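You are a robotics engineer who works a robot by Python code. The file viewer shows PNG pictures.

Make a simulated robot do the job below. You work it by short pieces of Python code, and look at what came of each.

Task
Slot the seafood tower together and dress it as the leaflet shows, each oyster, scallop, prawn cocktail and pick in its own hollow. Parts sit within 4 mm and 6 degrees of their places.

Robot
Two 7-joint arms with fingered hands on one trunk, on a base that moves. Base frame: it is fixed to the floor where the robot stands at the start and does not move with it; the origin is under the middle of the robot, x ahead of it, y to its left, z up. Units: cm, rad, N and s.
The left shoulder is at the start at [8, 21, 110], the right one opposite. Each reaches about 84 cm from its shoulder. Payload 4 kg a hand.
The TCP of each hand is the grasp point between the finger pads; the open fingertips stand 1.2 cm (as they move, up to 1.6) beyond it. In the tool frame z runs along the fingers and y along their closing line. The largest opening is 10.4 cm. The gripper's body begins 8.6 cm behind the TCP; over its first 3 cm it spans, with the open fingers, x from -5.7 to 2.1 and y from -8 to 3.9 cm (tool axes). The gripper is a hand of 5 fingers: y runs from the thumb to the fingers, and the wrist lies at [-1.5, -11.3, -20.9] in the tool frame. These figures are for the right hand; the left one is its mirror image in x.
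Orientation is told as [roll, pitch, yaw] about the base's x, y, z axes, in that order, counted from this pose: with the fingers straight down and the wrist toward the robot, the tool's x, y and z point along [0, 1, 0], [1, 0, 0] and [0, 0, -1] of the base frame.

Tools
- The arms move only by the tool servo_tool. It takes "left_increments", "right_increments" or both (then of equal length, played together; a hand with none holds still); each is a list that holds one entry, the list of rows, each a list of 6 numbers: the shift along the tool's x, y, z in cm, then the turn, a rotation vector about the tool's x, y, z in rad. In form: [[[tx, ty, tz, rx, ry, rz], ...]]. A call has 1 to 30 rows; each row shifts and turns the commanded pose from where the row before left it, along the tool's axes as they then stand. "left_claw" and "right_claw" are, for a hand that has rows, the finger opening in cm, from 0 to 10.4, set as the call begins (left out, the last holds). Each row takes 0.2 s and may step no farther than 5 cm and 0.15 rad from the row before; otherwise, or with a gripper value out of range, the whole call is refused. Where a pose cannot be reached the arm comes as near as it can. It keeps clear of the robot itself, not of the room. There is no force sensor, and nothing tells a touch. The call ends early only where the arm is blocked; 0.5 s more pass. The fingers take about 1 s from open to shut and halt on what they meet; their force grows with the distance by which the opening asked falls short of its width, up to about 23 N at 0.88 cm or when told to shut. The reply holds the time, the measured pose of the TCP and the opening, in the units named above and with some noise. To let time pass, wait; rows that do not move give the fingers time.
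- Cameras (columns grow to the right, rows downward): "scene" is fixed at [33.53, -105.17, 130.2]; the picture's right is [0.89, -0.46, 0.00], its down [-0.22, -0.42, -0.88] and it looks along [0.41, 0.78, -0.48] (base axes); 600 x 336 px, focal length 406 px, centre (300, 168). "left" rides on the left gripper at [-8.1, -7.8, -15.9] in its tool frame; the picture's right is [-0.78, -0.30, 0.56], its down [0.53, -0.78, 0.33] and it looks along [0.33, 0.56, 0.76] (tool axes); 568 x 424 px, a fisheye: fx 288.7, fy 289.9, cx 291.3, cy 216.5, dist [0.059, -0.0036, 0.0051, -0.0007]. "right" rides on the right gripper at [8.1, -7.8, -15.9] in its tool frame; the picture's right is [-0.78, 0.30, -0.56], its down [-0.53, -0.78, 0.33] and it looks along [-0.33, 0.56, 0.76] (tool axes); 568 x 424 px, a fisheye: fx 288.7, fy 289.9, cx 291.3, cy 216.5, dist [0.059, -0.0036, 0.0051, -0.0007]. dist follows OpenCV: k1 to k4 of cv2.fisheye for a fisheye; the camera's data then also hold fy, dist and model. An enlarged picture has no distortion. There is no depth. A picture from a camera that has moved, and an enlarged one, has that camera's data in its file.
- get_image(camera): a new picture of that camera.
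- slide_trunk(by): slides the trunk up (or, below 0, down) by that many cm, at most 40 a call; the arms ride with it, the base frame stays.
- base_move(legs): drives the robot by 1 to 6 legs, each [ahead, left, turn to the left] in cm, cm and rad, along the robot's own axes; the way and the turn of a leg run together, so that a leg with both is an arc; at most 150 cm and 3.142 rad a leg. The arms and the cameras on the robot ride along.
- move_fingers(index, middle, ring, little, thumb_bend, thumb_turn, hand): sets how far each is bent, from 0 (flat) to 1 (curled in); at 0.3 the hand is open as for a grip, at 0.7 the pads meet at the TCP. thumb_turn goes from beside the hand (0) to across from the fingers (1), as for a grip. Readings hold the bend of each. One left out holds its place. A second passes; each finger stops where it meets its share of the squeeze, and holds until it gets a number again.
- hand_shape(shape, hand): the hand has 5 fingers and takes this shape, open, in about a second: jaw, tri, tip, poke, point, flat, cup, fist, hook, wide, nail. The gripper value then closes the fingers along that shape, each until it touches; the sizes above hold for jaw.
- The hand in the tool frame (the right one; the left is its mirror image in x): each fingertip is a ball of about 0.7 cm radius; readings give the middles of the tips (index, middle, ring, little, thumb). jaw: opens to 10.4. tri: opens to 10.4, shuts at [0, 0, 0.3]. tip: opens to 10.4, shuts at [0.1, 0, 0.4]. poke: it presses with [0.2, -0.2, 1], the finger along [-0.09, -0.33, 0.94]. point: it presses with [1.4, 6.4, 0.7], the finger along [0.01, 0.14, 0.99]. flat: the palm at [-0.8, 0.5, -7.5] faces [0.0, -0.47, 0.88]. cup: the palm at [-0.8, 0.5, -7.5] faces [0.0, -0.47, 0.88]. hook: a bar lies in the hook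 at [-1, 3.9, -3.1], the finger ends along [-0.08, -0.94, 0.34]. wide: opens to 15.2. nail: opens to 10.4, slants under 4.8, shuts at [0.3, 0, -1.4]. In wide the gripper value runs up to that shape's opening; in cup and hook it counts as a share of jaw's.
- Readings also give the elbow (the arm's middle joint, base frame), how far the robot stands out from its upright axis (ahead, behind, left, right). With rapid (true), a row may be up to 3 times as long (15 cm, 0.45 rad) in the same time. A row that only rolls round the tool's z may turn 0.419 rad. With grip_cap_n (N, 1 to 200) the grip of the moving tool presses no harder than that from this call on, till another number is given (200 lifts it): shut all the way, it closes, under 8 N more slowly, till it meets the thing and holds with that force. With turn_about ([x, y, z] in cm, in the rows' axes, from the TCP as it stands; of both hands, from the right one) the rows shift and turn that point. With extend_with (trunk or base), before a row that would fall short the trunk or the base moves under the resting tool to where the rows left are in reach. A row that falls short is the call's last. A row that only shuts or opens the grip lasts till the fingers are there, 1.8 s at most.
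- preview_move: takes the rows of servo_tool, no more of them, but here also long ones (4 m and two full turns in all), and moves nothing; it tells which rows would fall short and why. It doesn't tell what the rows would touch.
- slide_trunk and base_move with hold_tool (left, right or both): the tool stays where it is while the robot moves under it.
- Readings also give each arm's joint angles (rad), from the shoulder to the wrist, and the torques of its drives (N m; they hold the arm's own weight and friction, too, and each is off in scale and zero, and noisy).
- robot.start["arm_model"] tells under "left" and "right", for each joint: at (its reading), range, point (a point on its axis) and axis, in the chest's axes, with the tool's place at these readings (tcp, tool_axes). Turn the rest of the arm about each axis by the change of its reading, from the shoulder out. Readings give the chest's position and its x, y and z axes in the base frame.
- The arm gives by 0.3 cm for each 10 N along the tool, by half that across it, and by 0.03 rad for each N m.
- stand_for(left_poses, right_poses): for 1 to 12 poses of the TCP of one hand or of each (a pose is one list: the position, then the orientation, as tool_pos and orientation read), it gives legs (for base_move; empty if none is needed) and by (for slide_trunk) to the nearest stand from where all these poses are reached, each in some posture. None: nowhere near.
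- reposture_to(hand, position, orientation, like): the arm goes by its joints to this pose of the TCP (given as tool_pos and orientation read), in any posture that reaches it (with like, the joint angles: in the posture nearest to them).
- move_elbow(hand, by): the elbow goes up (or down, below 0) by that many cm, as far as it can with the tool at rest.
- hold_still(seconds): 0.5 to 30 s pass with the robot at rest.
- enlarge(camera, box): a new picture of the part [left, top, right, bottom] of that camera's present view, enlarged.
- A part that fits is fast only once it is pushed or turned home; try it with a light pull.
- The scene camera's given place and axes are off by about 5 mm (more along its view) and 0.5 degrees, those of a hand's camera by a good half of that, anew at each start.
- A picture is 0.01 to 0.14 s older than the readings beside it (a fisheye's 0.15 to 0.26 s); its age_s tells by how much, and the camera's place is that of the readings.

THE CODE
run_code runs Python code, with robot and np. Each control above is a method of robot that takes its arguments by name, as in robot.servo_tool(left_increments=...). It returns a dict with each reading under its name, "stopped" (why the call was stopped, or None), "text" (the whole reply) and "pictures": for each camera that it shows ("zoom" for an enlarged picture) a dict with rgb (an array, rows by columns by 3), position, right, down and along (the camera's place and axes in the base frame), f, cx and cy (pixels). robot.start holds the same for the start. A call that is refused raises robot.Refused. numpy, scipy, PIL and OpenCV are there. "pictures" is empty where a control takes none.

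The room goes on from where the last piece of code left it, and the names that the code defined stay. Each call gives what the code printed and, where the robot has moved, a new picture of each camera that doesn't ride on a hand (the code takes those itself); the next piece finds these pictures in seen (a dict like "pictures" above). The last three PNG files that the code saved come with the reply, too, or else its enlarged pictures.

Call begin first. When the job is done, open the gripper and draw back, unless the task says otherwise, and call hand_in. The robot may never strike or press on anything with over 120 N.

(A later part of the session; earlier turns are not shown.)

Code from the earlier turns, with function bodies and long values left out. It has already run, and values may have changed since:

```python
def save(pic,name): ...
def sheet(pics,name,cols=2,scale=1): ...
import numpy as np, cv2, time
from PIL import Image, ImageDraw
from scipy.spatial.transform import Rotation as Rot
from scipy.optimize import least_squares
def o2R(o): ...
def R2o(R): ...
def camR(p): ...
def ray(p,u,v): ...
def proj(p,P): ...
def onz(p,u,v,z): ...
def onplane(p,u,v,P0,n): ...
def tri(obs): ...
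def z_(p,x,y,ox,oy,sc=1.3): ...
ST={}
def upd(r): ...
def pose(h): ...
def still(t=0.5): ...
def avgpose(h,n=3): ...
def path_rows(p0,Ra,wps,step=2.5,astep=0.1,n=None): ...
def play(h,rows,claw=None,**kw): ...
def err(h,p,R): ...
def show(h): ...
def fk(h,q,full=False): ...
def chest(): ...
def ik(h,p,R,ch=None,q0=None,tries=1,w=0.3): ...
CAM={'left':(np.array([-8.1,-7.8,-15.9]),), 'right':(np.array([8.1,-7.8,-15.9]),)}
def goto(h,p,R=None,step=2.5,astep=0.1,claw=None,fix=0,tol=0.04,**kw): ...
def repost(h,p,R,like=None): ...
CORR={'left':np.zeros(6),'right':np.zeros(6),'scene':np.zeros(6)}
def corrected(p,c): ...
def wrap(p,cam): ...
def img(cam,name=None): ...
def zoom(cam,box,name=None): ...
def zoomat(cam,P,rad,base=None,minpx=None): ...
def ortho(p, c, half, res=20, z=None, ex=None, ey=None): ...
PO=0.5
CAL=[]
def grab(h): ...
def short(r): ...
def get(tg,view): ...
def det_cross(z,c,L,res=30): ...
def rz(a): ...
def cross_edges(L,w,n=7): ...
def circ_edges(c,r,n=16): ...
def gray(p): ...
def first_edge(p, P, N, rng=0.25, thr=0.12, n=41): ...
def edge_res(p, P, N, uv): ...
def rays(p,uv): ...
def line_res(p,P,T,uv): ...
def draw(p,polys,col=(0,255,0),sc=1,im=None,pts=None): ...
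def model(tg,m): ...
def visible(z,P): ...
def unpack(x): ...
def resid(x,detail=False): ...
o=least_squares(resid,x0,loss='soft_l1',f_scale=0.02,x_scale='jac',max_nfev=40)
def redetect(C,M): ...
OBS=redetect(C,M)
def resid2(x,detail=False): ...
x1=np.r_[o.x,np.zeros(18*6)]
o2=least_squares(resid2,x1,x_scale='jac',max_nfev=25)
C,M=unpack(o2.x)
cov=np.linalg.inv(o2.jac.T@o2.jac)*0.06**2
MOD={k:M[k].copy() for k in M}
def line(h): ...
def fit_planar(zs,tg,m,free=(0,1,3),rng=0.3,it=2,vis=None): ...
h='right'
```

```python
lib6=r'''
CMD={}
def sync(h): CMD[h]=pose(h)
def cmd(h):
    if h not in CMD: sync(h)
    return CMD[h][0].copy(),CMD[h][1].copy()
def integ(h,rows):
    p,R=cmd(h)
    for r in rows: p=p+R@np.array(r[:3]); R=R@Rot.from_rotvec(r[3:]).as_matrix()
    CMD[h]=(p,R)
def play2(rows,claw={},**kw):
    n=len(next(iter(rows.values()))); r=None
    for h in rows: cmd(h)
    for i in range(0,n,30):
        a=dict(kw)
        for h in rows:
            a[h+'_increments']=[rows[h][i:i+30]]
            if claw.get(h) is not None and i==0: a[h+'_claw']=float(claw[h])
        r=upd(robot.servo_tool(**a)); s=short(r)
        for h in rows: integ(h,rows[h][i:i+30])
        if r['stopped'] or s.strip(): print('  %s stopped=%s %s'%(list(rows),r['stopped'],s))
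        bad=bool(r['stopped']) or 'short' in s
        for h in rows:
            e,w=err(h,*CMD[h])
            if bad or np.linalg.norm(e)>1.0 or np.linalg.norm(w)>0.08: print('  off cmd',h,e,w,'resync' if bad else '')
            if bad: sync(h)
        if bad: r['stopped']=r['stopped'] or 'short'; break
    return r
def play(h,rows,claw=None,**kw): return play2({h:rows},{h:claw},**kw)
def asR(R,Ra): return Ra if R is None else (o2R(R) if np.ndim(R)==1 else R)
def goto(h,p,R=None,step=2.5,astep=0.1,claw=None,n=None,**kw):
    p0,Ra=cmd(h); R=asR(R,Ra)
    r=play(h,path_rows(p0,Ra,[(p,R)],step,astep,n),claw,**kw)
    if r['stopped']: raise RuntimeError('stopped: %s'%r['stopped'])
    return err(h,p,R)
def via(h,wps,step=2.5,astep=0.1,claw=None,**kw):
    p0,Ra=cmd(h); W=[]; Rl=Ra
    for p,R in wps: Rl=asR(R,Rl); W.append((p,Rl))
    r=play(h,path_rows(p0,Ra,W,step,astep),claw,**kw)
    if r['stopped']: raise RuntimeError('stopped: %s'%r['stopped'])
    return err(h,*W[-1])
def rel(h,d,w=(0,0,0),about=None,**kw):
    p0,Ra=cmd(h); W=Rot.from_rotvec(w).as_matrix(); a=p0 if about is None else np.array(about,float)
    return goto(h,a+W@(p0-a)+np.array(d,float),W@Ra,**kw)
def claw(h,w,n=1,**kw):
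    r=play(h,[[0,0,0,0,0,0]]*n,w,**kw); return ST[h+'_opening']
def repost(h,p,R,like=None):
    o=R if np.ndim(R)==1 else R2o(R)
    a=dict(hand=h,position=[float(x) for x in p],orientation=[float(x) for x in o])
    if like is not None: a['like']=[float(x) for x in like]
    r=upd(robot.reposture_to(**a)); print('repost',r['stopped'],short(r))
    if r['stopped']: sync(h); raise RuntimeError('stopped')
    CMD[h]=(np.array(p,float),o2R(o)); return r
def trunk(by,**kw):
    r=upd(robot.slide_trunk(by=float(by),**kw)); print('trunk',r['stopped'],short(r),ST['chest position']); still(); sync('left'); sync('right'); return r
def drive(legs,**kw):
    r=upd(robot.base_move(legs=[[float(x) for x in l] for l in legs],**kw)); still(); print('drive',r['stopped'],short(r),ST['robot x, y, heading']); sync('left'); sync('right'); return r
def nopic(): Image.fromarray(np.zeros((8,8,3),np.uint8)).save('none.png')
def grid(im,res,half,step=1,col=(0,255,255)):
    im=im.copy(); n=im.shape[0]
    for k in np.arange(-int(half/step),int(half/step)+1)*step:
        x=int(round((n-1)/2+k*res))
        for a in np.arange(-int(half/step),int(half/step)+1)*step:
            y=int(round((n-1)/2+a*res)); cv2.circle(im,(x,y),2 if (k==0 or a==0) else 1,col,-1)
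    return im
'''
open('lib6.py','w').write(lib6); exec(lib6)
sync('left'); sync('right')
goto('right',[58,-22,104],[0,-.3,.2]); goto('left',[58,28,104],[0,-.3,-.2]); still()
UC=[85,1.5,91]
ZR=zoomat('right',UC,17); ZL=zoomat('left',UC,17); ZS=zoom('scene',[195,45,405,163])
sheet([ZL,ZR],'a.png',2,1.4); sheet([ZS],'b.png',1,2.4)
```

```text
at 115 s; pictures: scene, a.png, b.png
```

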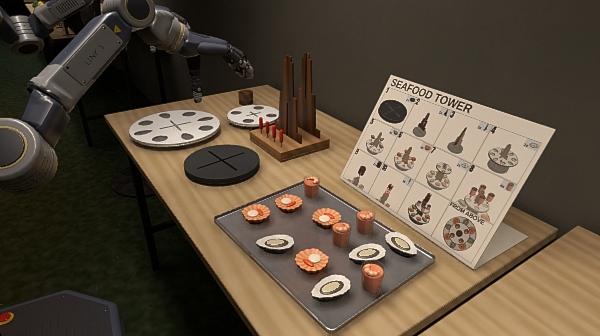

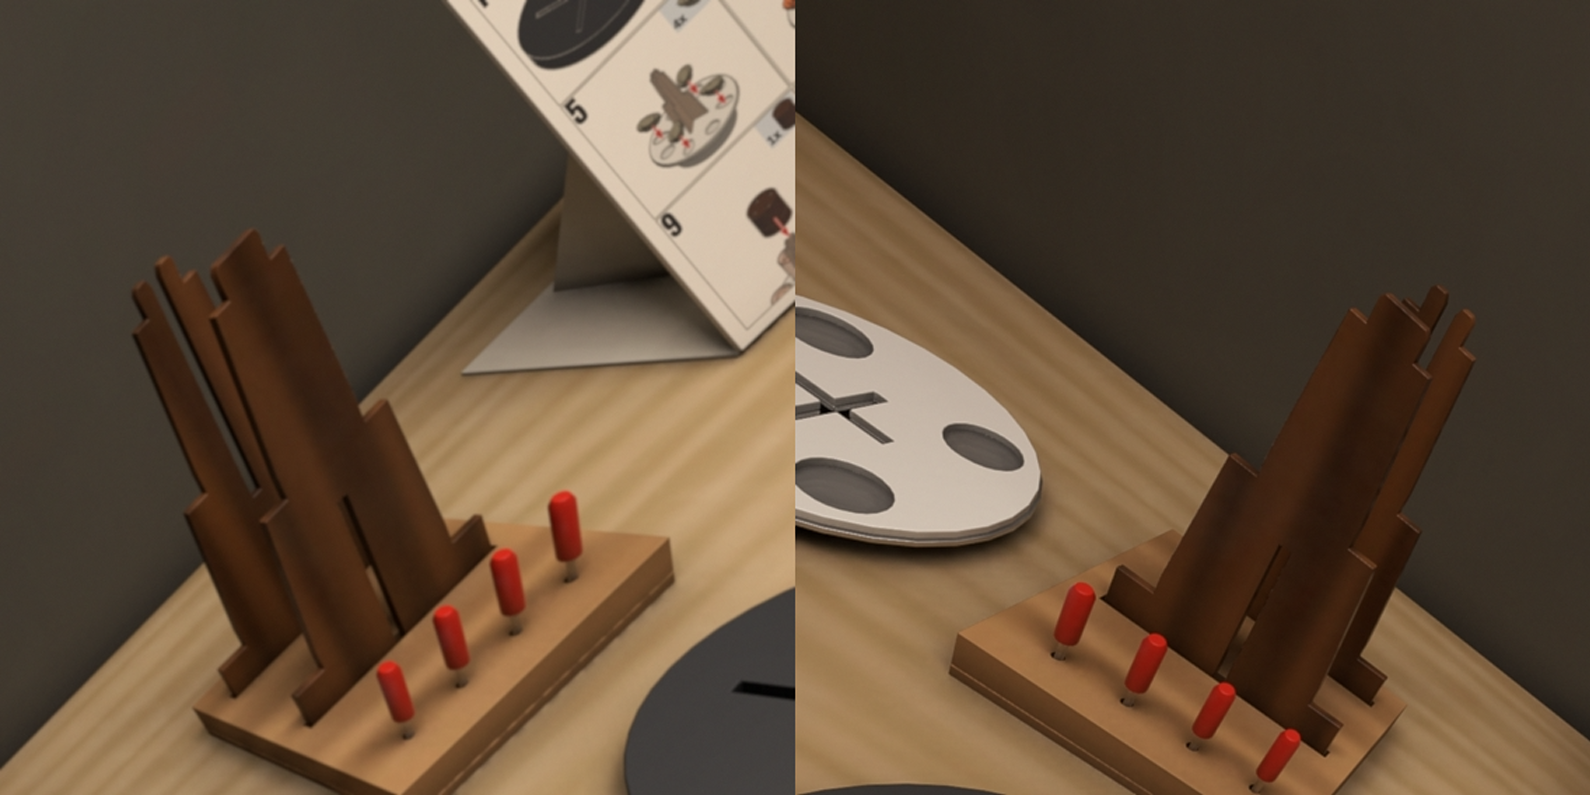

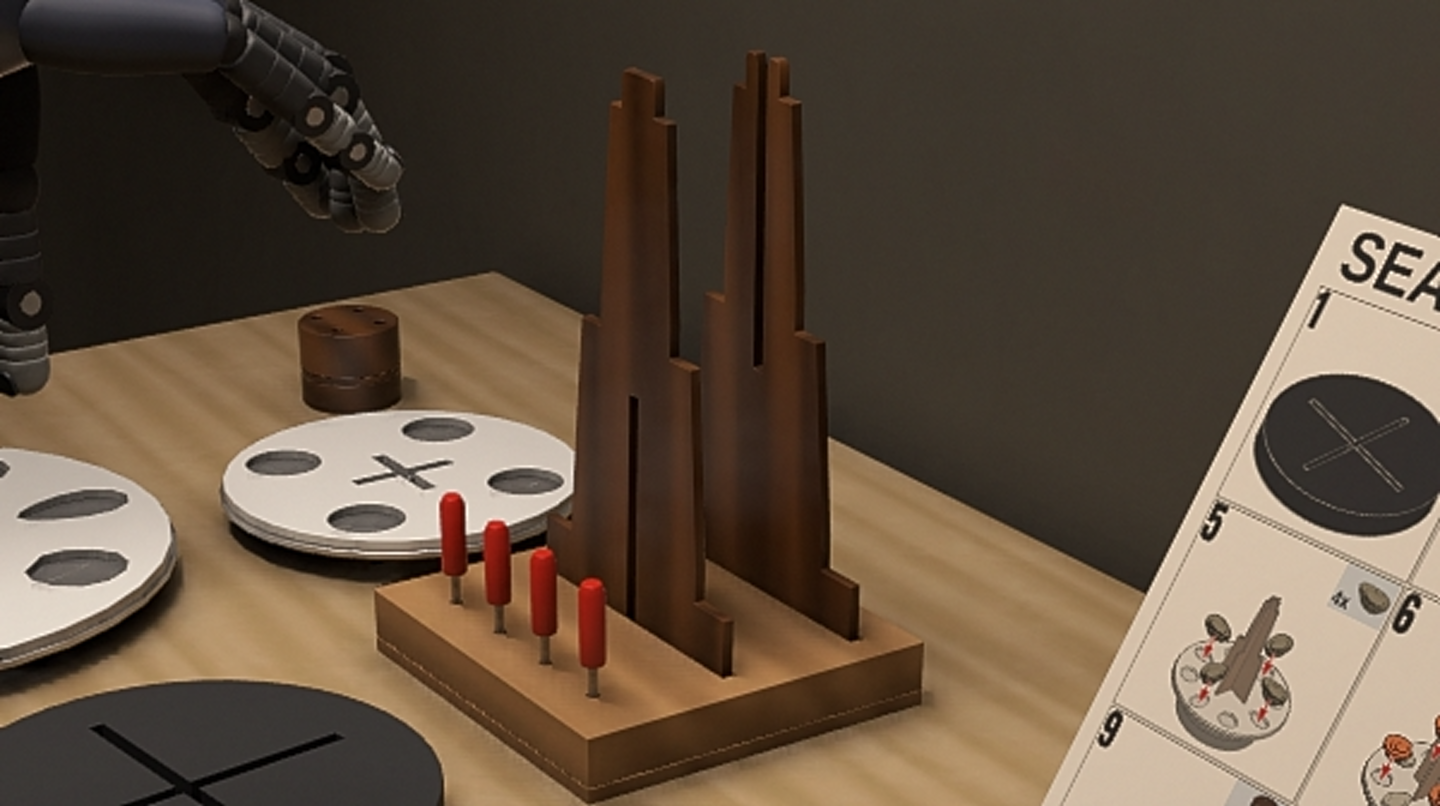

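```python
L=lambda x,y:(ZL,x/1.4,y/1.4); Rr=lambda x,y:(ZR,(x-795)/1.4,y/1.4); Sc=lambda x,y:(ZS,x/2.4,y/2.4)
pts={'rack front -y top':[L(669,538),Sc(588,740)],'rack front +y top':[Rr(958,634),Sc(376,592)],'rack back -y top':[Rr(1405,706),Sc(923,643)],'rack back +y':[L(194,708),Rr(1172,530)],
'rack front -y bot':[L(674,579),Sc(589,802)],
'A slot top':[L(346,497),Rr(1284,547),Sc(634,397)],
'A sh2 -y front':[L(386,404),Rr(1370,568),Sc(692,372)],'A sh2 +y front':[L(266,523),Rr(1229,458),Sc(583,316)],
'A sh1 -y front':[L(482,518),Rr(1338,727),Sc(724,623)],'A sh1 +y front':[L(298,699),Rr(1117,568),Sc(550,515)],
'A sh3 -y':[L(287,252),Rr(1425,377),Sc(668,125)],'A sh3 +y':[L(215,318),Rr(1350,312),Sc(612,103)],
'B sh2 -y':[Rr(1414,536),Sc(817,343)],'B sh2 +y':[L(189,514),Sc(707,294)],'B sh3 +y':[L(137,336),Sc(733,87)],'B sh3 -y':[Rr(1471,364),Sc(793,104)],
'p1':[L(389,668),Rr(1084,590),Sc(451,497)],'p2':[L(446,612),Rr(1157,640),Sc(497,525)],'p3':[L(503,555),Rr(1226,690),Sc(543,552)],'p4':[L(563,498),Rr(1291,737),Sc(591,584)]}
T={}
for k,v in pts.items(): T[k]=tri(v)[0]; print(k,*tri(v))
yw=0.1178; ex=rz(yw)@[0,-1,0]; nx=rz(yw)@[1,0,0]
cA=(T['A sh1 -y front']+T['A sh1 +y front'])/2; cA[2]=90
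cB=(T['B sh2 -y']+T['B sh2 +y'])/2; cB[2]=90
print(cA,cB)
def bright(im,g=2.0): return np.clip(255*(im/255.)**(1/g),0,255).astype(np.uint8)
ims=[grid(bright(ortho(z,c,16,30,ex=ex,ey=[0,0,-1]),1.6),30,16)[:,210:750] for z,c in((ZL,cA),(ZS,cA),(ZS,cB))]
sheet(ims,'a.png',3)
```

```text
rack front -y top [ 77.07  -10.47   78.134] [0.018, 0.018]
rack front +y top [74.941  8.505 77.894] [0.029, 0.029]
rack back -y top [94.833 -8.183 77.972] [0.092, 0.092]
rack back +y [92.244 10.392 78.271] [0.01, 0.01]
rack front -y bot [ 77.081 -10.502  75.226] [0.047, 0.047]
A slot top [84.225 -0.097 88.868] [0.103, 0.161, 0.113]
A sh2 -y front [85.013 -4.206 91.097] [0.066, 0.098, 0.08]
A sh2 +y front [83.889  4.275 91.21 ] [0.051, 0.134, 0.083]
A sh1 -y front [85.041 -7.354 80.672] [0.072, 0.091, 0.064]
A sh1 +y front [83.35   7.324 80.671] [0.08, 0.092, 0.119]
A sh3 -y [ 84.9    -2.043 101.083] [0.17, 0.125, 0.146]
A sh3 +y [ 84.447   2.141 101.162] [0.06, 0.102, 0.042]
B sh2 -y [91.622 -3.343 90.975] [0.206, 0.206]
B sh2 +y [90.569  4.972 91.191] [0.003, 0.003]
B sh3 +y [ 90.73    2.936 101.103] [0.032, 0.032]
B sh3 -y [ 91.348  -1.314 101.072] [0.126, 0.126]
p1 [77.43   4.857 83.539] [0.026, 0.052, 0.039]
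p2 [77.957  0.913 83.533] [0.058, 0.089, 0.068]
p3 [78.411 -3.035 83.571] [0.03, 0.088, 0.071]
p4 [78.843 -6.993 83.523] [0.042, 0.09, 0.066]
[84.196 -0.015 90.   ] [91.095  0.814 90.   ]
at 115 s; pictures: a.png
```

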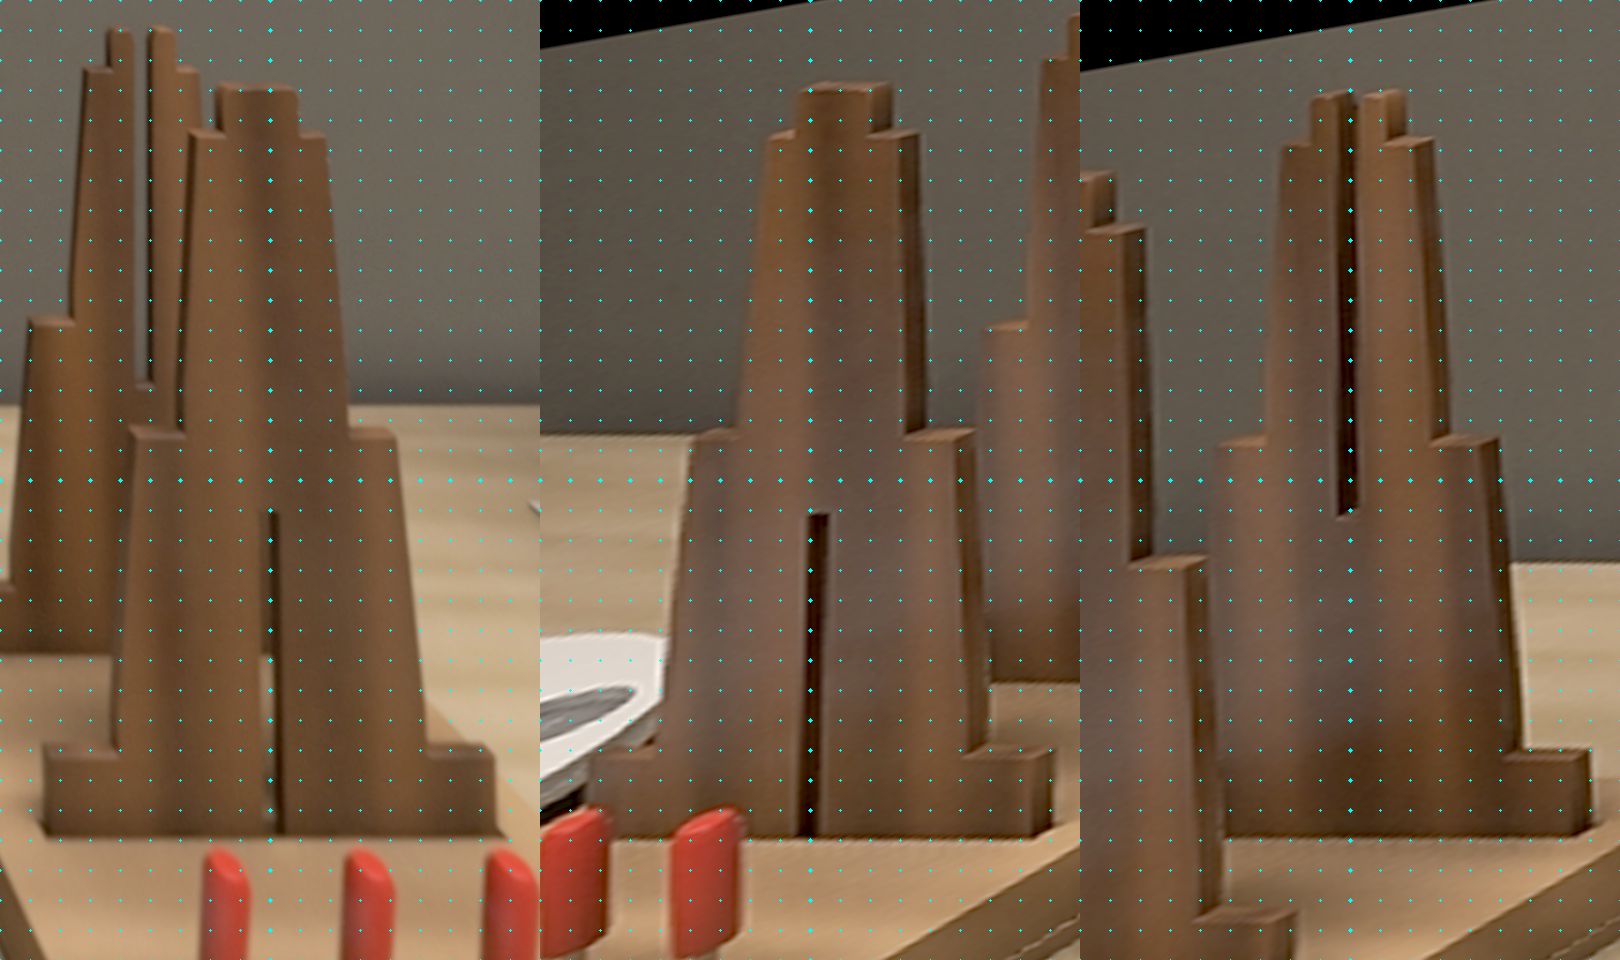

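```python
goto('right',[45,-35,108],[0,0,.2],step=3); goto('left',[42,40,100],[0,-.6,-.3],step=3); still()
sb=img('scene')
print([onz(sb,u,v,75.15).round(1) for u,v in [(105,116),(150,190),(200,262),(255,335),(268,85),(557,229)]])
a=zoom('scene',[125,105,225,161]); b=zoom('scene',[205,82,305,138])
sheet([a,b],'a.png',1,2.0)
print(ik('left',[42,36,86],o2R([0,-1.45,-.3]),tries=3))
```

```text
[array([35. , 51.5, 75.2]), array([40.6, -9.2, 75.2]), array([ 44.7, -41.7,  75.2]), array([ 47.9, -62.7,  75.2]), array([104. ,  60.4,  75.2]), array([118.8, -67.2,  75.2])]
(array([ 0.899,  0.073,  0.167,  0.924, -1.035,  1.69 ,  0.971]), 0.0, 0.32, array([ 8.427, 21.093, 91.925]))
at 119 s; pictures: scene, a.png
```

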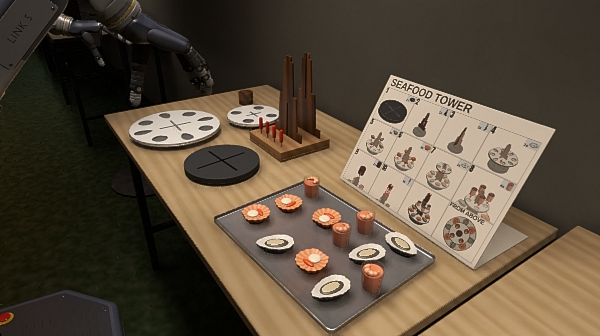

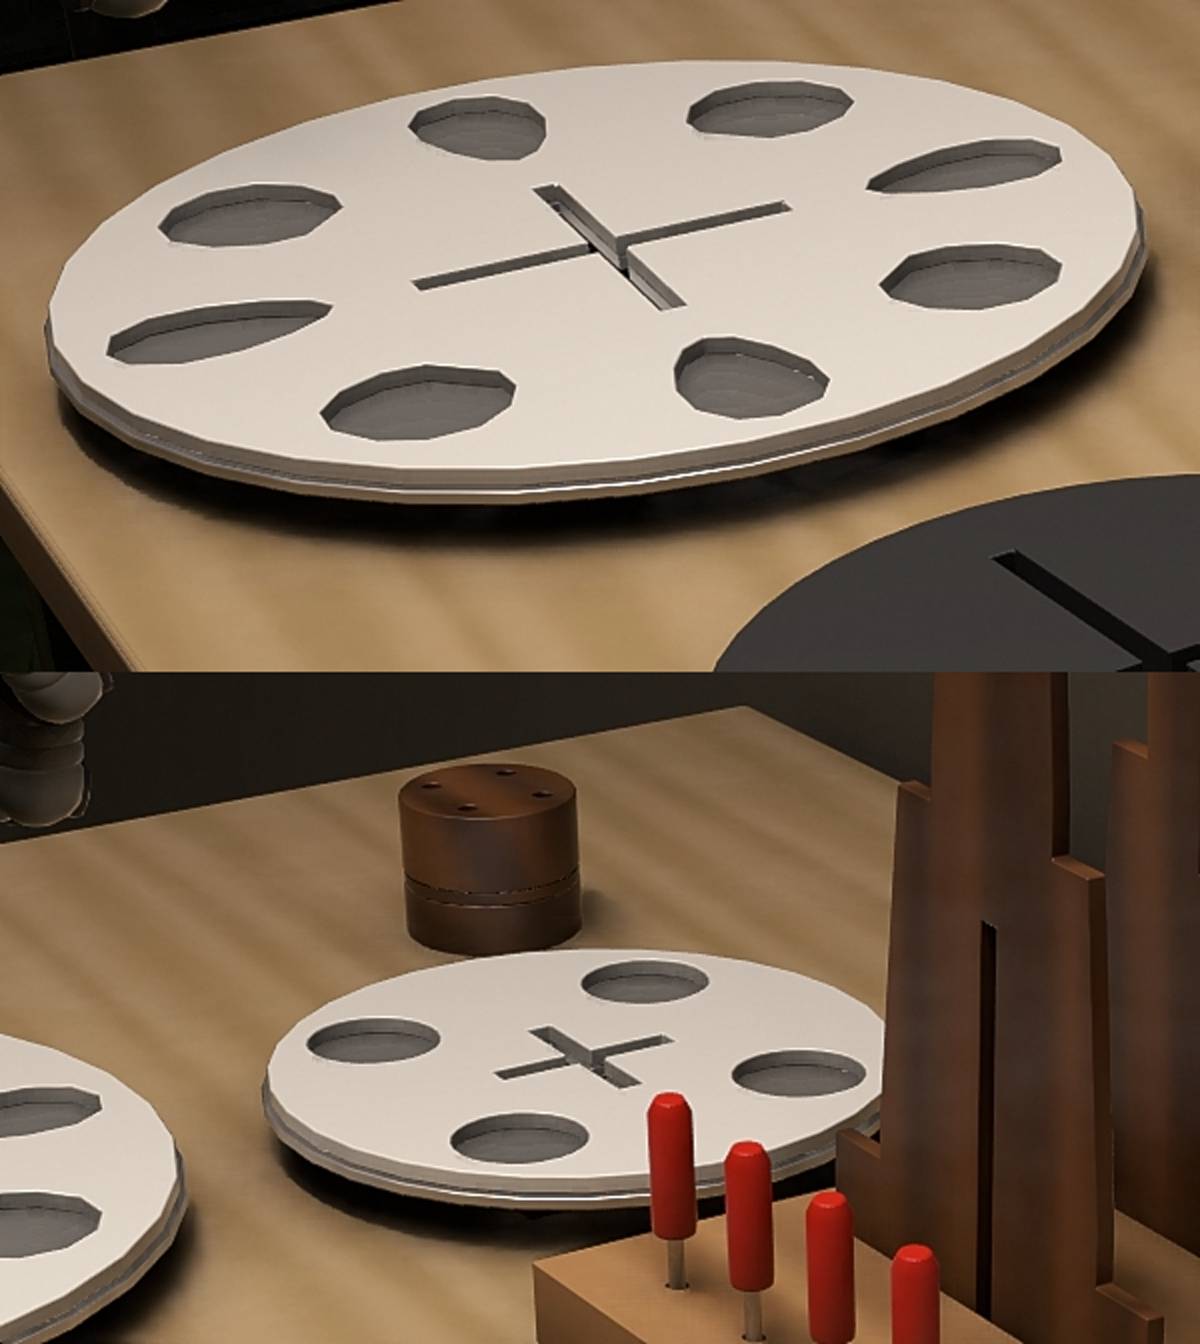

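```python
def preview(h,wps):
    p0,Ra=cmd(h); W=[]; Rl=Ra
    for p,R in wps: Rl=asR(R,Rl); W.append((p,Rl))
    rows=path_rows(p0,Ra,W,n=1)
    r=robot.preview_move(**{h+'_increments':[rows]}); 
    t=' | '.join(l for l in r['text'].split('\n') if 'fingertips' not in l); print(h,'preview:',t); return 'every row' in t
wp=[([34,45,95],[0,-1.2,-.4]),([32,45,85],[0,-1.4,-.4])]
if preview('left',wp):
    via('left',wp); still(); show('left')
    b=img('left'); print(b['position'])
    z1=zoomat('left',[50,25,76.5],14,b); z2=zoomat('left',[82,24,76.5],11,b)
    sheet([b,z1,z2],'a.png',3)
```

```text
left preview: every row is in reach
left pos [32.03, 45.13, 84.67] ori [0.008, -1.4, -0.41] open 10.38 q [1.623, 0.386, -0.353, 0.564, 2.018, -2.014, -2.091] elb [6.95, 30.4, 93.59]
[13.237 44.277 79.52 ]
at 122 s; pictures: scene, a.png
```

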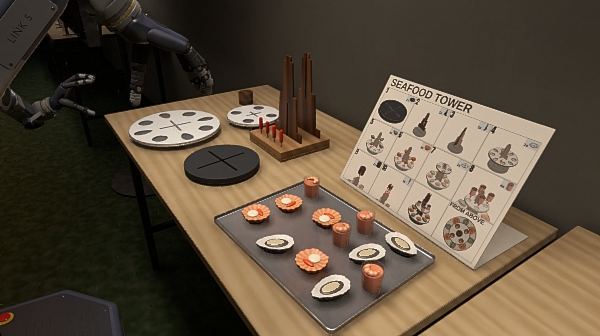

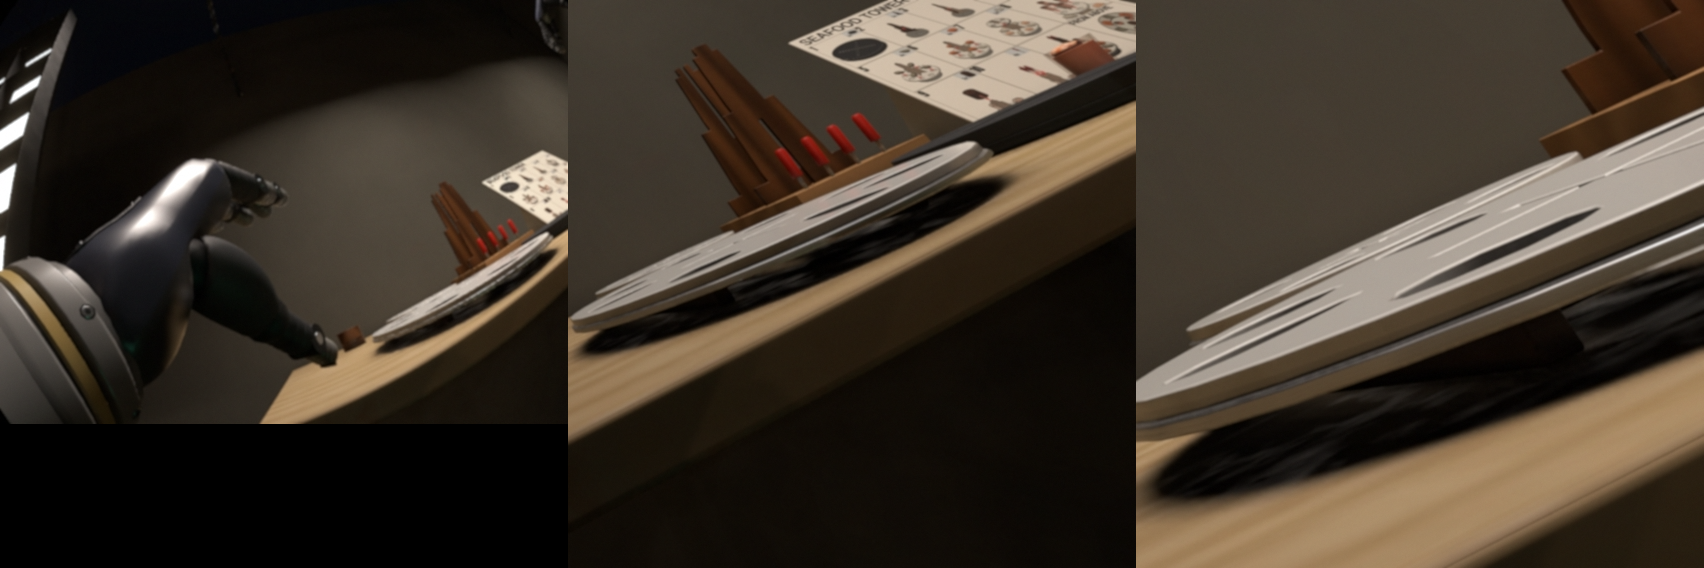

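```python
lib7=r'''
def level(p,P,rad,n=560,aspect=1.0):
    # upright virtual camera looking at P
    a=np.array(P,float)-p['position']; d=np.linalg.norm(a); a/=d
    r=np.cross(a,[0,0,1.]); r/=np.linalg.norm(r); dn=np.cross(a,r); f=n/2*d/rad; m=int(n*aspect)
    q=dict(position=p['position'],right=r,down=dn,along=a,f=f,cx=n/2,cy=m/2,cam=p['cam'])
    u,v=np.meshgrid(np.arange(n)+.5,np.arange(m)+.5)
    X=p['position']+a+((u-n/2)/f)[...,None]*r+((v-m/2)/f)[...,None]*dn
    uv=proj(p,X.reshape(-1,3)).reshape(m,n,2).astype(np.float32)
    q['rgb']=cv2.remap(p['rgb'],uv[...,0]-PO,uv[...,1]-PO,cv2.INTER_CUBIC); return q
def look(cam,P,rad,n=560,aspect=1.0,b=None,g=None):
    b=b or img(cam); P=np.array(P,float); v=level(b,P,rad,16,aspect); H,W=b['rgb'].shape[:2]
    cs=np.array([v['position']+ray(v,x,y) for x in(0,8,16) for y in(0,8*aspect,16*aspect)]); uv=proj(b,cs)
    lo=np.maximum(uv.min(0)-1,0); hi=np.minimum(uv.max(0)+1,[W,H])
    if (hi-lo).min()<4: z=b
    else:
        c=(lo+hi)/2; hw=np.maximum((hi-lo)/2,12); z=zoom(cam,np.r_[np.maximum(c-hw,0),np.minimum(c+hw,[W,H])])
    q=level(z,P,rad,n,aspect); q['src']=z
    if g: q['rgb']=bright(q['rgb'],g)
    return q
def bright(im,g=2.0): return np.clip(255*(im/255.)**(1/g),0,255).astype(np.uint8)
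'''
open('lib7.py','w').write(lib7); exec(lib7)
rel('left',[-3,0,0]); trunk(-3.6); b=img('left'); print(b['position'])
a1=look('left',[52,33,76],8,1400,.25,b,1.8); a2=look('left',[52,17,76],8,1400,.25,b,1.8); a3=look('left',[52,25,76],16,1400,.2,b,1.8)
sheet([a1,a2,a3],'a.png',1)
```

```text
trunk None  [0.23, 0.1, 118.36]
[10.696 44.246 75.94 ]
at 125 s; pictures: scene, a.png
```

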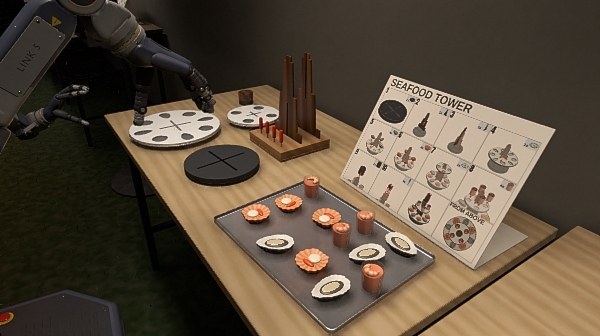

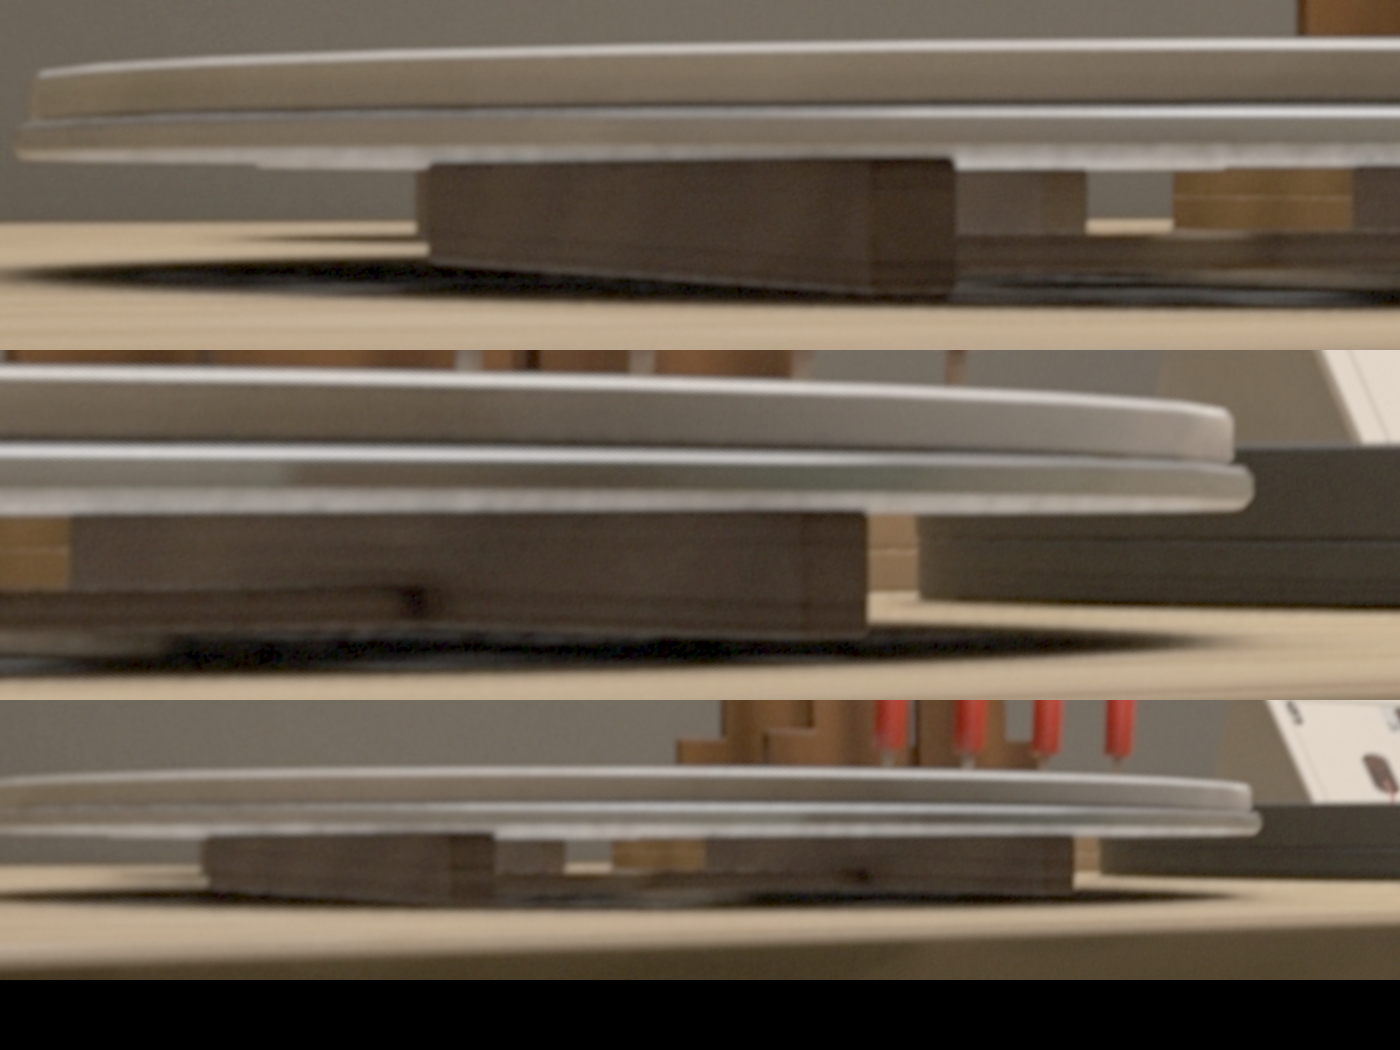

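```python
trunk(8); via('left',[([34,45,100],[0,-1.1,-.4]),([45,30,108],[0,-.3,-.6])],step=3,astep=.12)
goto('right',[50,-25,108],[0,0,0]); still()
def shape(h,s): 
    r=upd(robot.hand_shape(shape=s,hand=h)); return r
ims=[]; ims2=[]
for s,w in (('jaw',0.6),('tri',0.6),('tip',0.6),('nail',1.2)):
    shape('right',s); claw('right',w); still()
    print(s,ST['right_opening'],ST['right_bend'],ST['right_fingertips'])
    p,R=cmd('right'); ims.append(look('left',p+[0,0,3],8,400,1,g=1.6)); ims2.append(look('right',p+[0,0,1],5,400,1,g=1.6))
sheet(ims+ims2,'a.png',4); show('left'); show('right')
```

```text
trunk None  [0.16, -0.09, 126.17]
jaw 0.5 [0.68, 0.67, 0.67, 0.67, 0.68, 1.0] [[0.56, 1.02, 0.46], [-1.12, 0.99, 0.36], [-2.63, 1.07, 0.03], [-4.26, 1.36, -1.17], [0.02, -1.09, 0.3]]
tri 0.54 [0.67, 0.67, 0.95, 0.96, 0.68, 1.0] [[0.76, 1.07, 0.39], [-0.97, 0.98, 0.37], [-2.52, -0.72, -5.47], [-3.57, -0.82, -6.29], [0.0, -1.06, 0.31]]
tip 0.57 [0.66, 0.93, 0.95, 0.96, 0.68, 1.0] [[0.14, 0.97, 0.34], [-0.9, -0.38, -4.64], [-2.52, -0.72, -5.47], [-3.57, -0.74, -6.1], [0.08, -1.14, 0.29]]
nail 1.21 [0.73, 0.93, 0.95, 0.96, 0.5, 1.0] [[0.27, 1.38, -1.39], [-0.9, -0.38, -4.64], [-2.52, -0.72, -5.47], [-3.69, -0.83, -6.22], [0.34, -1.39, -1.44]]
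left pos [44.87, 30.1, 108.08] ori [0.011, -0.299, -0.598] open 10.38 q [1.203, 0.639, -0.618, 1.941, 1.201, -1.646, -0.541] elb [12.83, 36.62, 101.54]
right pos [49.86, -24.81, 108.01] ori [0.001, 0.002, 0.001] open 1.21 q [0.977, 1.08, -1.059, 1.932, 0.806, -1.649, 0.569] elb [21.13, -43.61, 111.37]
at 147 s; pictures: scene, a.png
```

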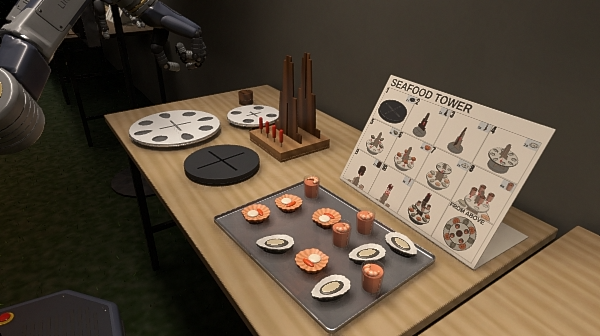

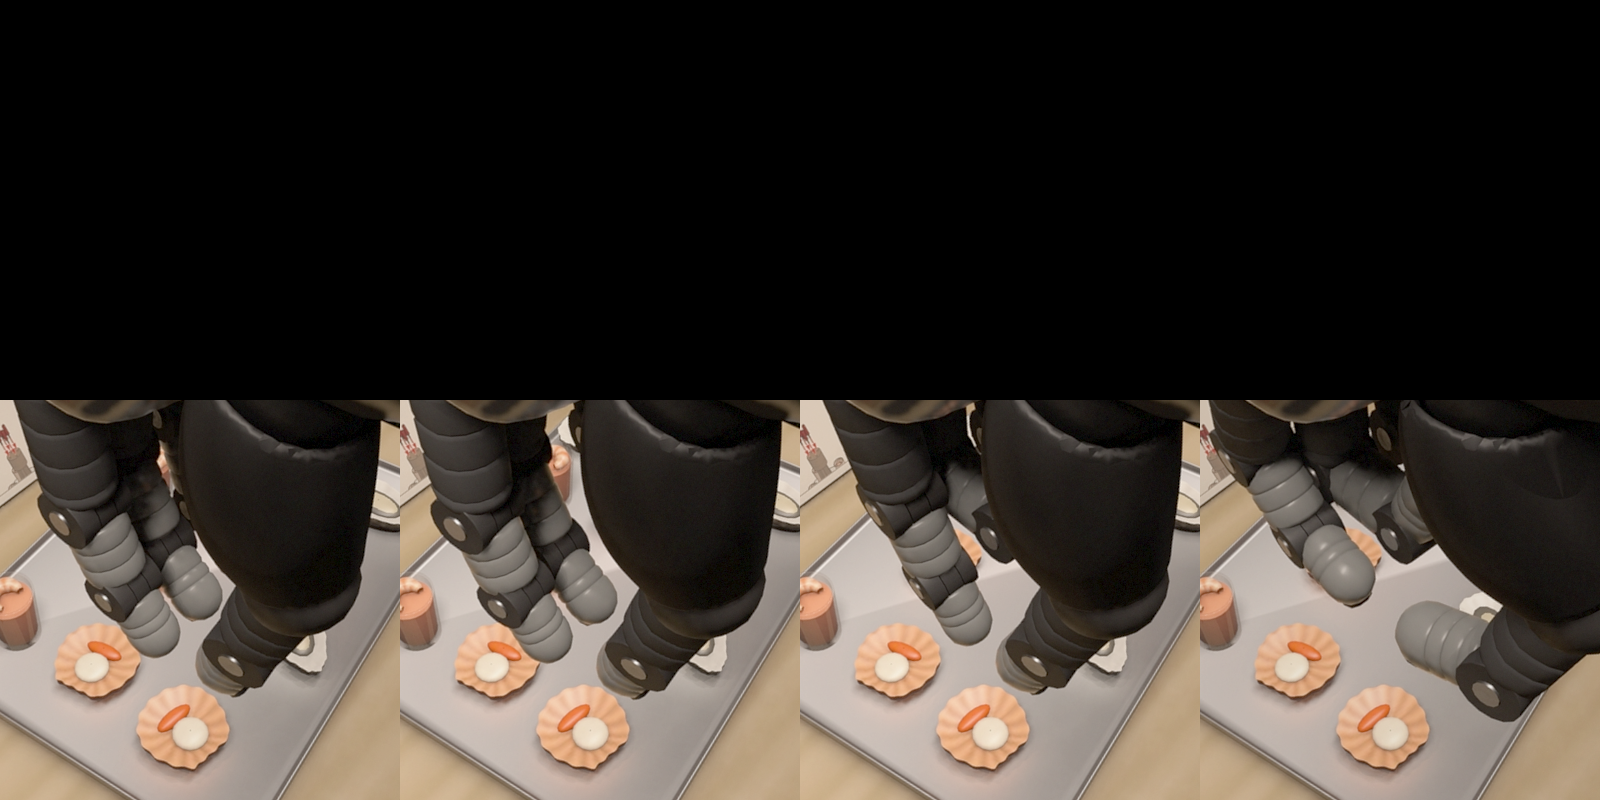

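```python
goto('right',[47,-15,90],[0,0,0]); goto('left',[48,12,92],[0,-.5,-1.3],astep=.12); still()
ims=[]; ims2=[]
for s,w in (('jaw',0.6),('tri',0.6),('tri',5.0),('tip',1.2)):
    shape('right',s); claw('right',w); still()
    print(s,ST['right_opening'],ST['right_fingertips'])
    p,R=cmd('right'); 
    for cam,L_ in (('left',ims),('scene',ims2)):
        q=look(cam,p+[0,0,4],8,400,1,g=1.7); q['rgb']=draw(q,[[p+R@[0,-6,0],p+R@[0,6,0]],[p+R@[0,0,2],p+R@[0,0,-10]]],pts=p+np.array(ST['right_fingertips'])@R.T); L_.append(q)
sheet(ims+ims2,'a.png',4); show('left'); show('right')
```

```text
jaw 0.5 [[0.58, 0.91, 0.43], [-1.08, 0.89, 0.41], [-2.72, 1.13, 0.13], [-4.21, 1.3, -1.23], [0.06, -0.93, 0.22]]
tri 0.55 [[0.91, 1.01, 0.42], [-0.89, 1.06, 0.44], [-2.55, -0.81, -5.53], [-3.64, -0.82, -6.18], [-0.05, -1.16, 0.31]]
tri 5.0 [[0.85, 3.18, 0.31], [-0.85, 3.2, 0.39], [-2.53, -0.68, -5.48], [-3.54, -0.8, -6.14], [-0.03, -3.3, 0.32]]
tip 1.06 [[0.1, 1.26, 0.41], [-0.95, -0.44, -4.7], [-2.48, -0.69, -5.43], [-3.72, -0.78, -6.22], [-0.07, -1.38, 0.25]]
left pos [48.03, 12.25, 92.06] ori [0.001, -0.5, -1.296] open 10.38 q [0.88, 0.45, -0.827, 1.412, 1.443, -1.433, -1.346] elb [14.27, 31.0, 98.84]
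right pos [46.91, -14.86, 89.92] ori [0.001, 0.002, 0.001] open 1.06 q [1.021, 0.641, -1.606, 1.899, 0.213, -1.342, 0.775] elb [15.41, -37.2, 102.57]
at 166 s; pictures: scene, a.png
```

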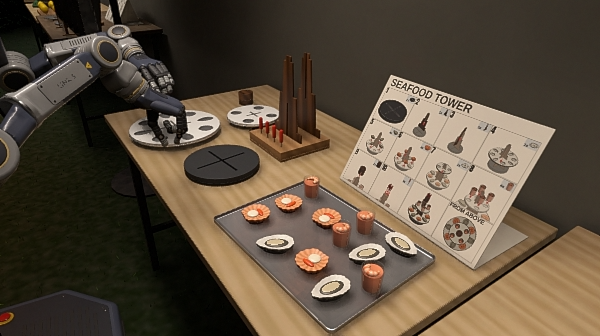

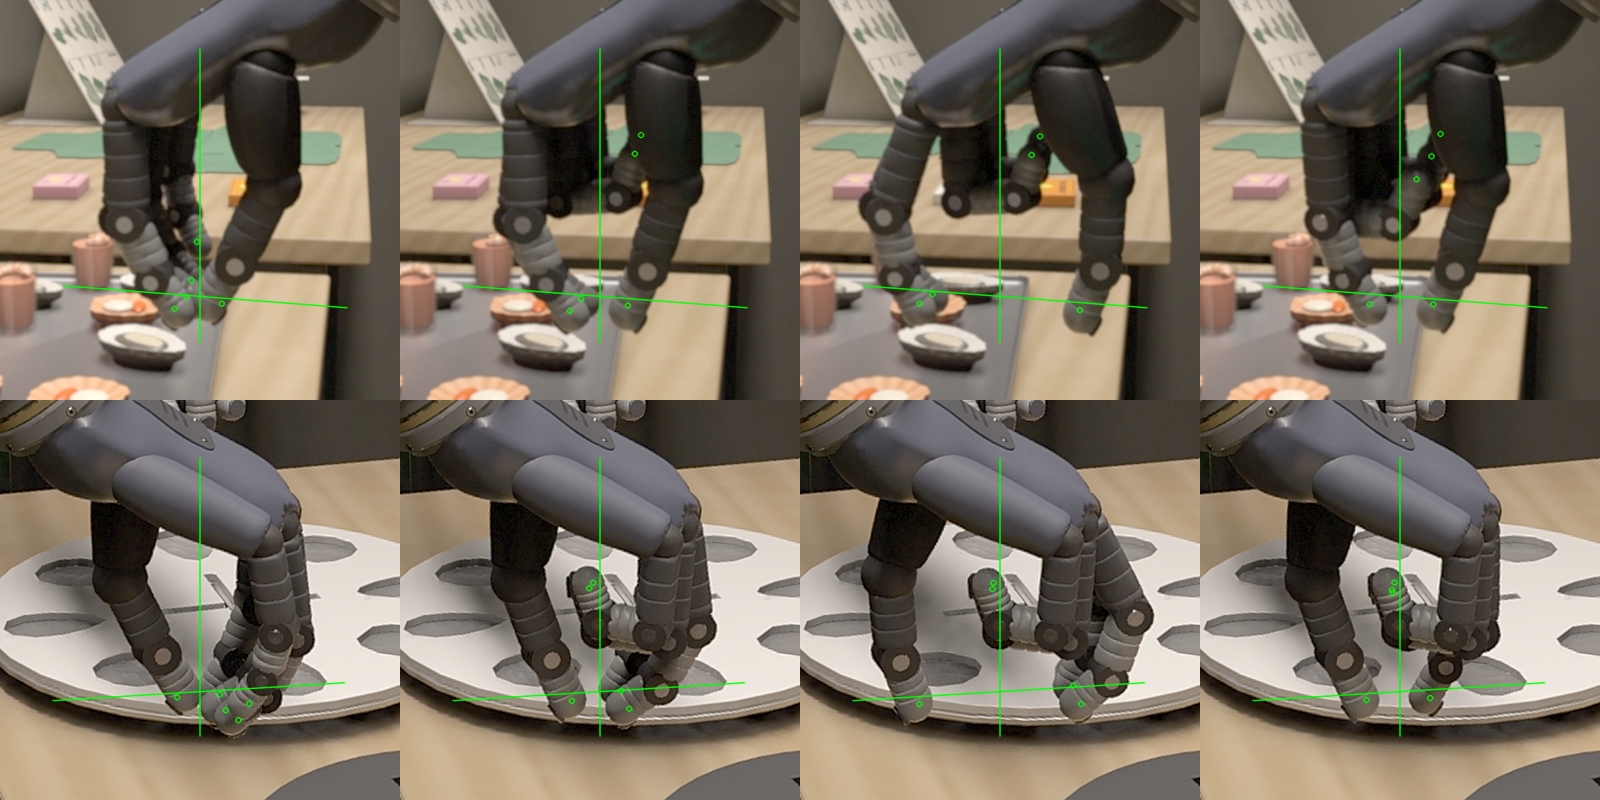

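```python
shape('right','jaw'); goto('left',[45,35,108],[0,-.3,-.3],step=3,astep=.12)
via('right',[([45,-25,100],[0,0,.5]),([36,-32,100],[0,-.3,2.1])],step=3,astep=.12); still(); show('right')
b=img('right'); 
im=draw(b,[[[x,-25,75],[x,25,75]] for x in ()]+[np.c_[np.full(20,x),np.linspace(-25,25,20),np.full(20,z)] for x,z in((0,75),(15,75),(30,25))],sc=2)
Image.fromarray(bright(im,1.8)).save('a.png')
```

```text
right pos [35.92, -31.81, 100.06] ori [0.003, -0.298, 2.096] open 10.15 q [1.234, 1.274, -1.517, 1.274, 2.142, -1.937, -1.904] elb [15.6, -48.91, 117.44]
at 174 s; pictures: scene, a.png
```

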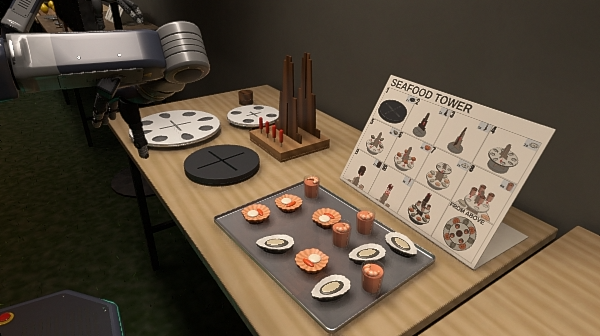

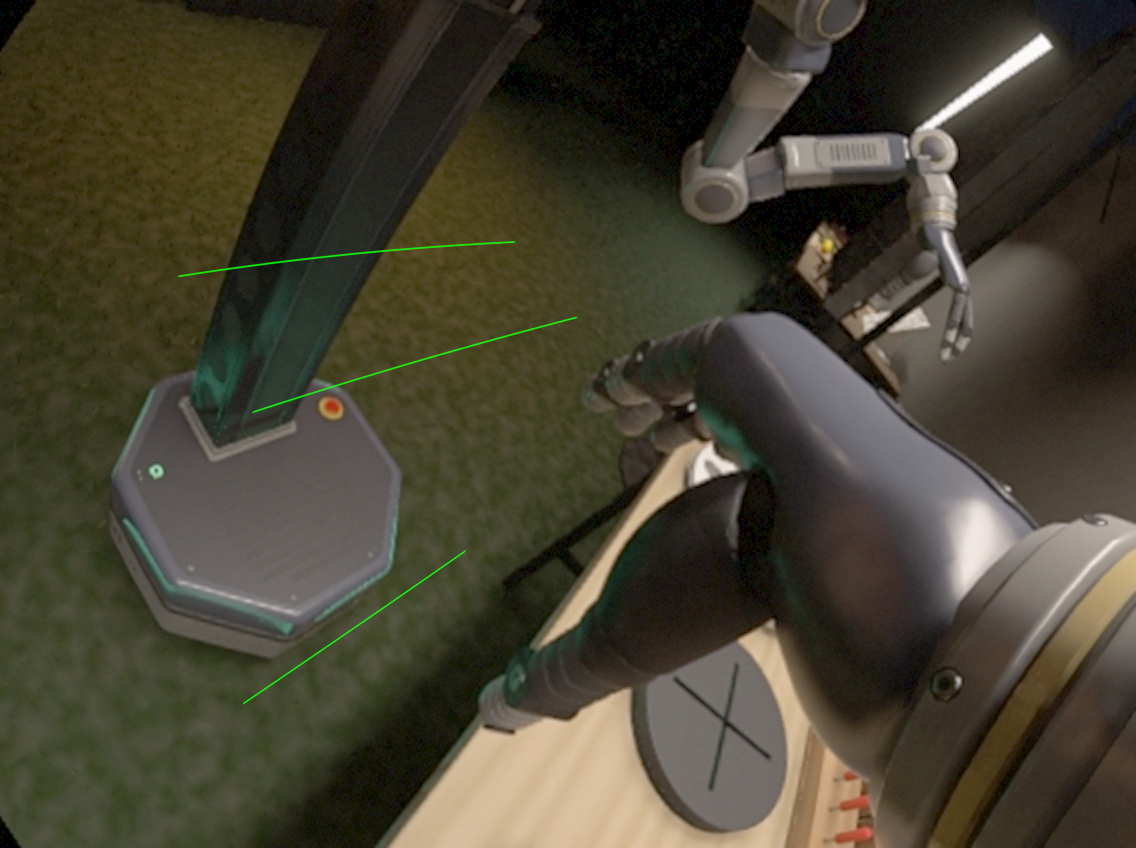

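```python
via('right',[([42,-30,108],[0,-.2,1.0]),([42,-30,112],[0,0,.3])],step=3,astep=.12); show('right')
QR=[1.1,1.2,-1.1,1.7,1.3,-1.4,0]
def CH(x,y,z,th=0): return (np.array([x,y,z],float),rz(th))
def check(h,poses,ch,q0=None):
    q=np.array(q0 if q0 is not None else QR); out=[]
    for p,o in poses:
        q,e,m,el=ik(h,p,asR(o,None),ch,q); out.append((e,m,round(q[3],2),int(el[2])))
    return out
PB=[([91.4,.8,100.7],[0,0,.118]),([91.4,.8,106],[0,0,.118]),([80,-22,106],[0,0,.118]),([61,-5.7,100.7],[0,0,.228])]
PA=[([84.7,0,100.7],[0,0,1.69]),([84.7,0,112],[0,0,1.69]),([61,-5.7,129],[0,0,.228]),([61,-5.7,115],[0,0,.228]),([61,-5.7,100.7],[0,0,.228])]
for ch in [(26,8,130),(26,8,140),(28,15,135),(28,15,145),(24,15,140)]:
    print(ch,check('right',PB,CH(*ch)),'\n     ',check('right',PA,CH(*ch)))
```

```text
right pos [41.91, -29.81, 112.15] ori [0.0, -0.001, 0.291] open 10.15 q [1.524, 1.545, -1.265, 2.049, 1.534, -1.225, 0.251] elb [7.5, -50.95, 124.93]
(26, 8, 130) [(0.0, 0.84, np.float64(1.13), 116), (0.0, 0.78, np.float64(1.17), 120), (0.0, 0.73, np.float64(1.67), 118), (0.0, 0.19, np.float64(2.37), 121)] 
      [(0.0, 0.56, np.float64(0.74), 119), (0.0, 0.44, np.float64(0.79), 126), (0.0, 0.25, np.float64(2.11), 138), (0.01, 0.16, np.float64(2.41), 131), (0.0, 0.19, np.float64(2.37), 121)]
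(26, 8, 140) [(0.0, 0.93, np.float64(0.97), 119), (0.0, 0.91, np.float64(1.07), 122), (0.0, 0.73, np.float64(1.58), 114), (0.01, 0.41, np.float64(2.15), 112)] 
      [(0.0, 0.49, np.float64(0.53), 125), (0.0, 0.55, np.float64(0.76), 130), (0.0, 0.22, np.float64(2.35), 143), (0.01, 0.14, np.float64(2.42), 135), (0.0, 0.27, np.float64(2.15), 126)]
(28, 15, 135) [(0.0, 0.9, np.float64(1.23), 116), (0.0, 0.84, np.float64(1.29), 121), (0.0, 0.67, np.float64(1.59), 113), (0.01, 0.24, np.float64(2.32), 131)] 
      [(0.0, 0.57, np.float64(0.8), 122), (0.0, 0.46, np.float64(0.91), 128), (0.0, 0.28, np.float64(2.29), 137), (0.01, 0.06, np.float64(2.5), 129), (0.01, 0.24, np.float64(2.32), 131)]
(28, 15, 145) [(0.0, 0.98, np.float64(1.02), 121), (0.0, 0.98, np.float64(1.15), 123), (0.0, 0.74, np.float64(1.45), 117), (0.0, 0.52, np.float64(2.05), 119)] 
      [(0.0, 0.47, np.float64(0.51), 128), (0.0, 0.56, np.float64(0.82), 133), (0.01, 0.09, np.float64(2.48), 140), (0.01, 0.15, np.float64(2.41), 143), (0.01, 0.04, np.float64(2.05), 135)]
(24, 15, 140) [(0.0, 0.88, np.float64(0.91), 120), (0.0, 0.96, np.float64(1.02), 123), (0.0, 0.77, np.float64(1.38), 116), (0.0, 0.47, np.float64(2.1), 111)] 
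      [(0.02, 0.23, np.float64(0.26), 127), (0.0, 0.45, np.float64(0.57), 131), (0.0, 0.28, np.float64(2.28), 139), (0.01, 0.21, np.float64(2.35), 134), (0.0, 0.29, np.float64(2.1), 131)]
at 178 s; pictures: scene
```

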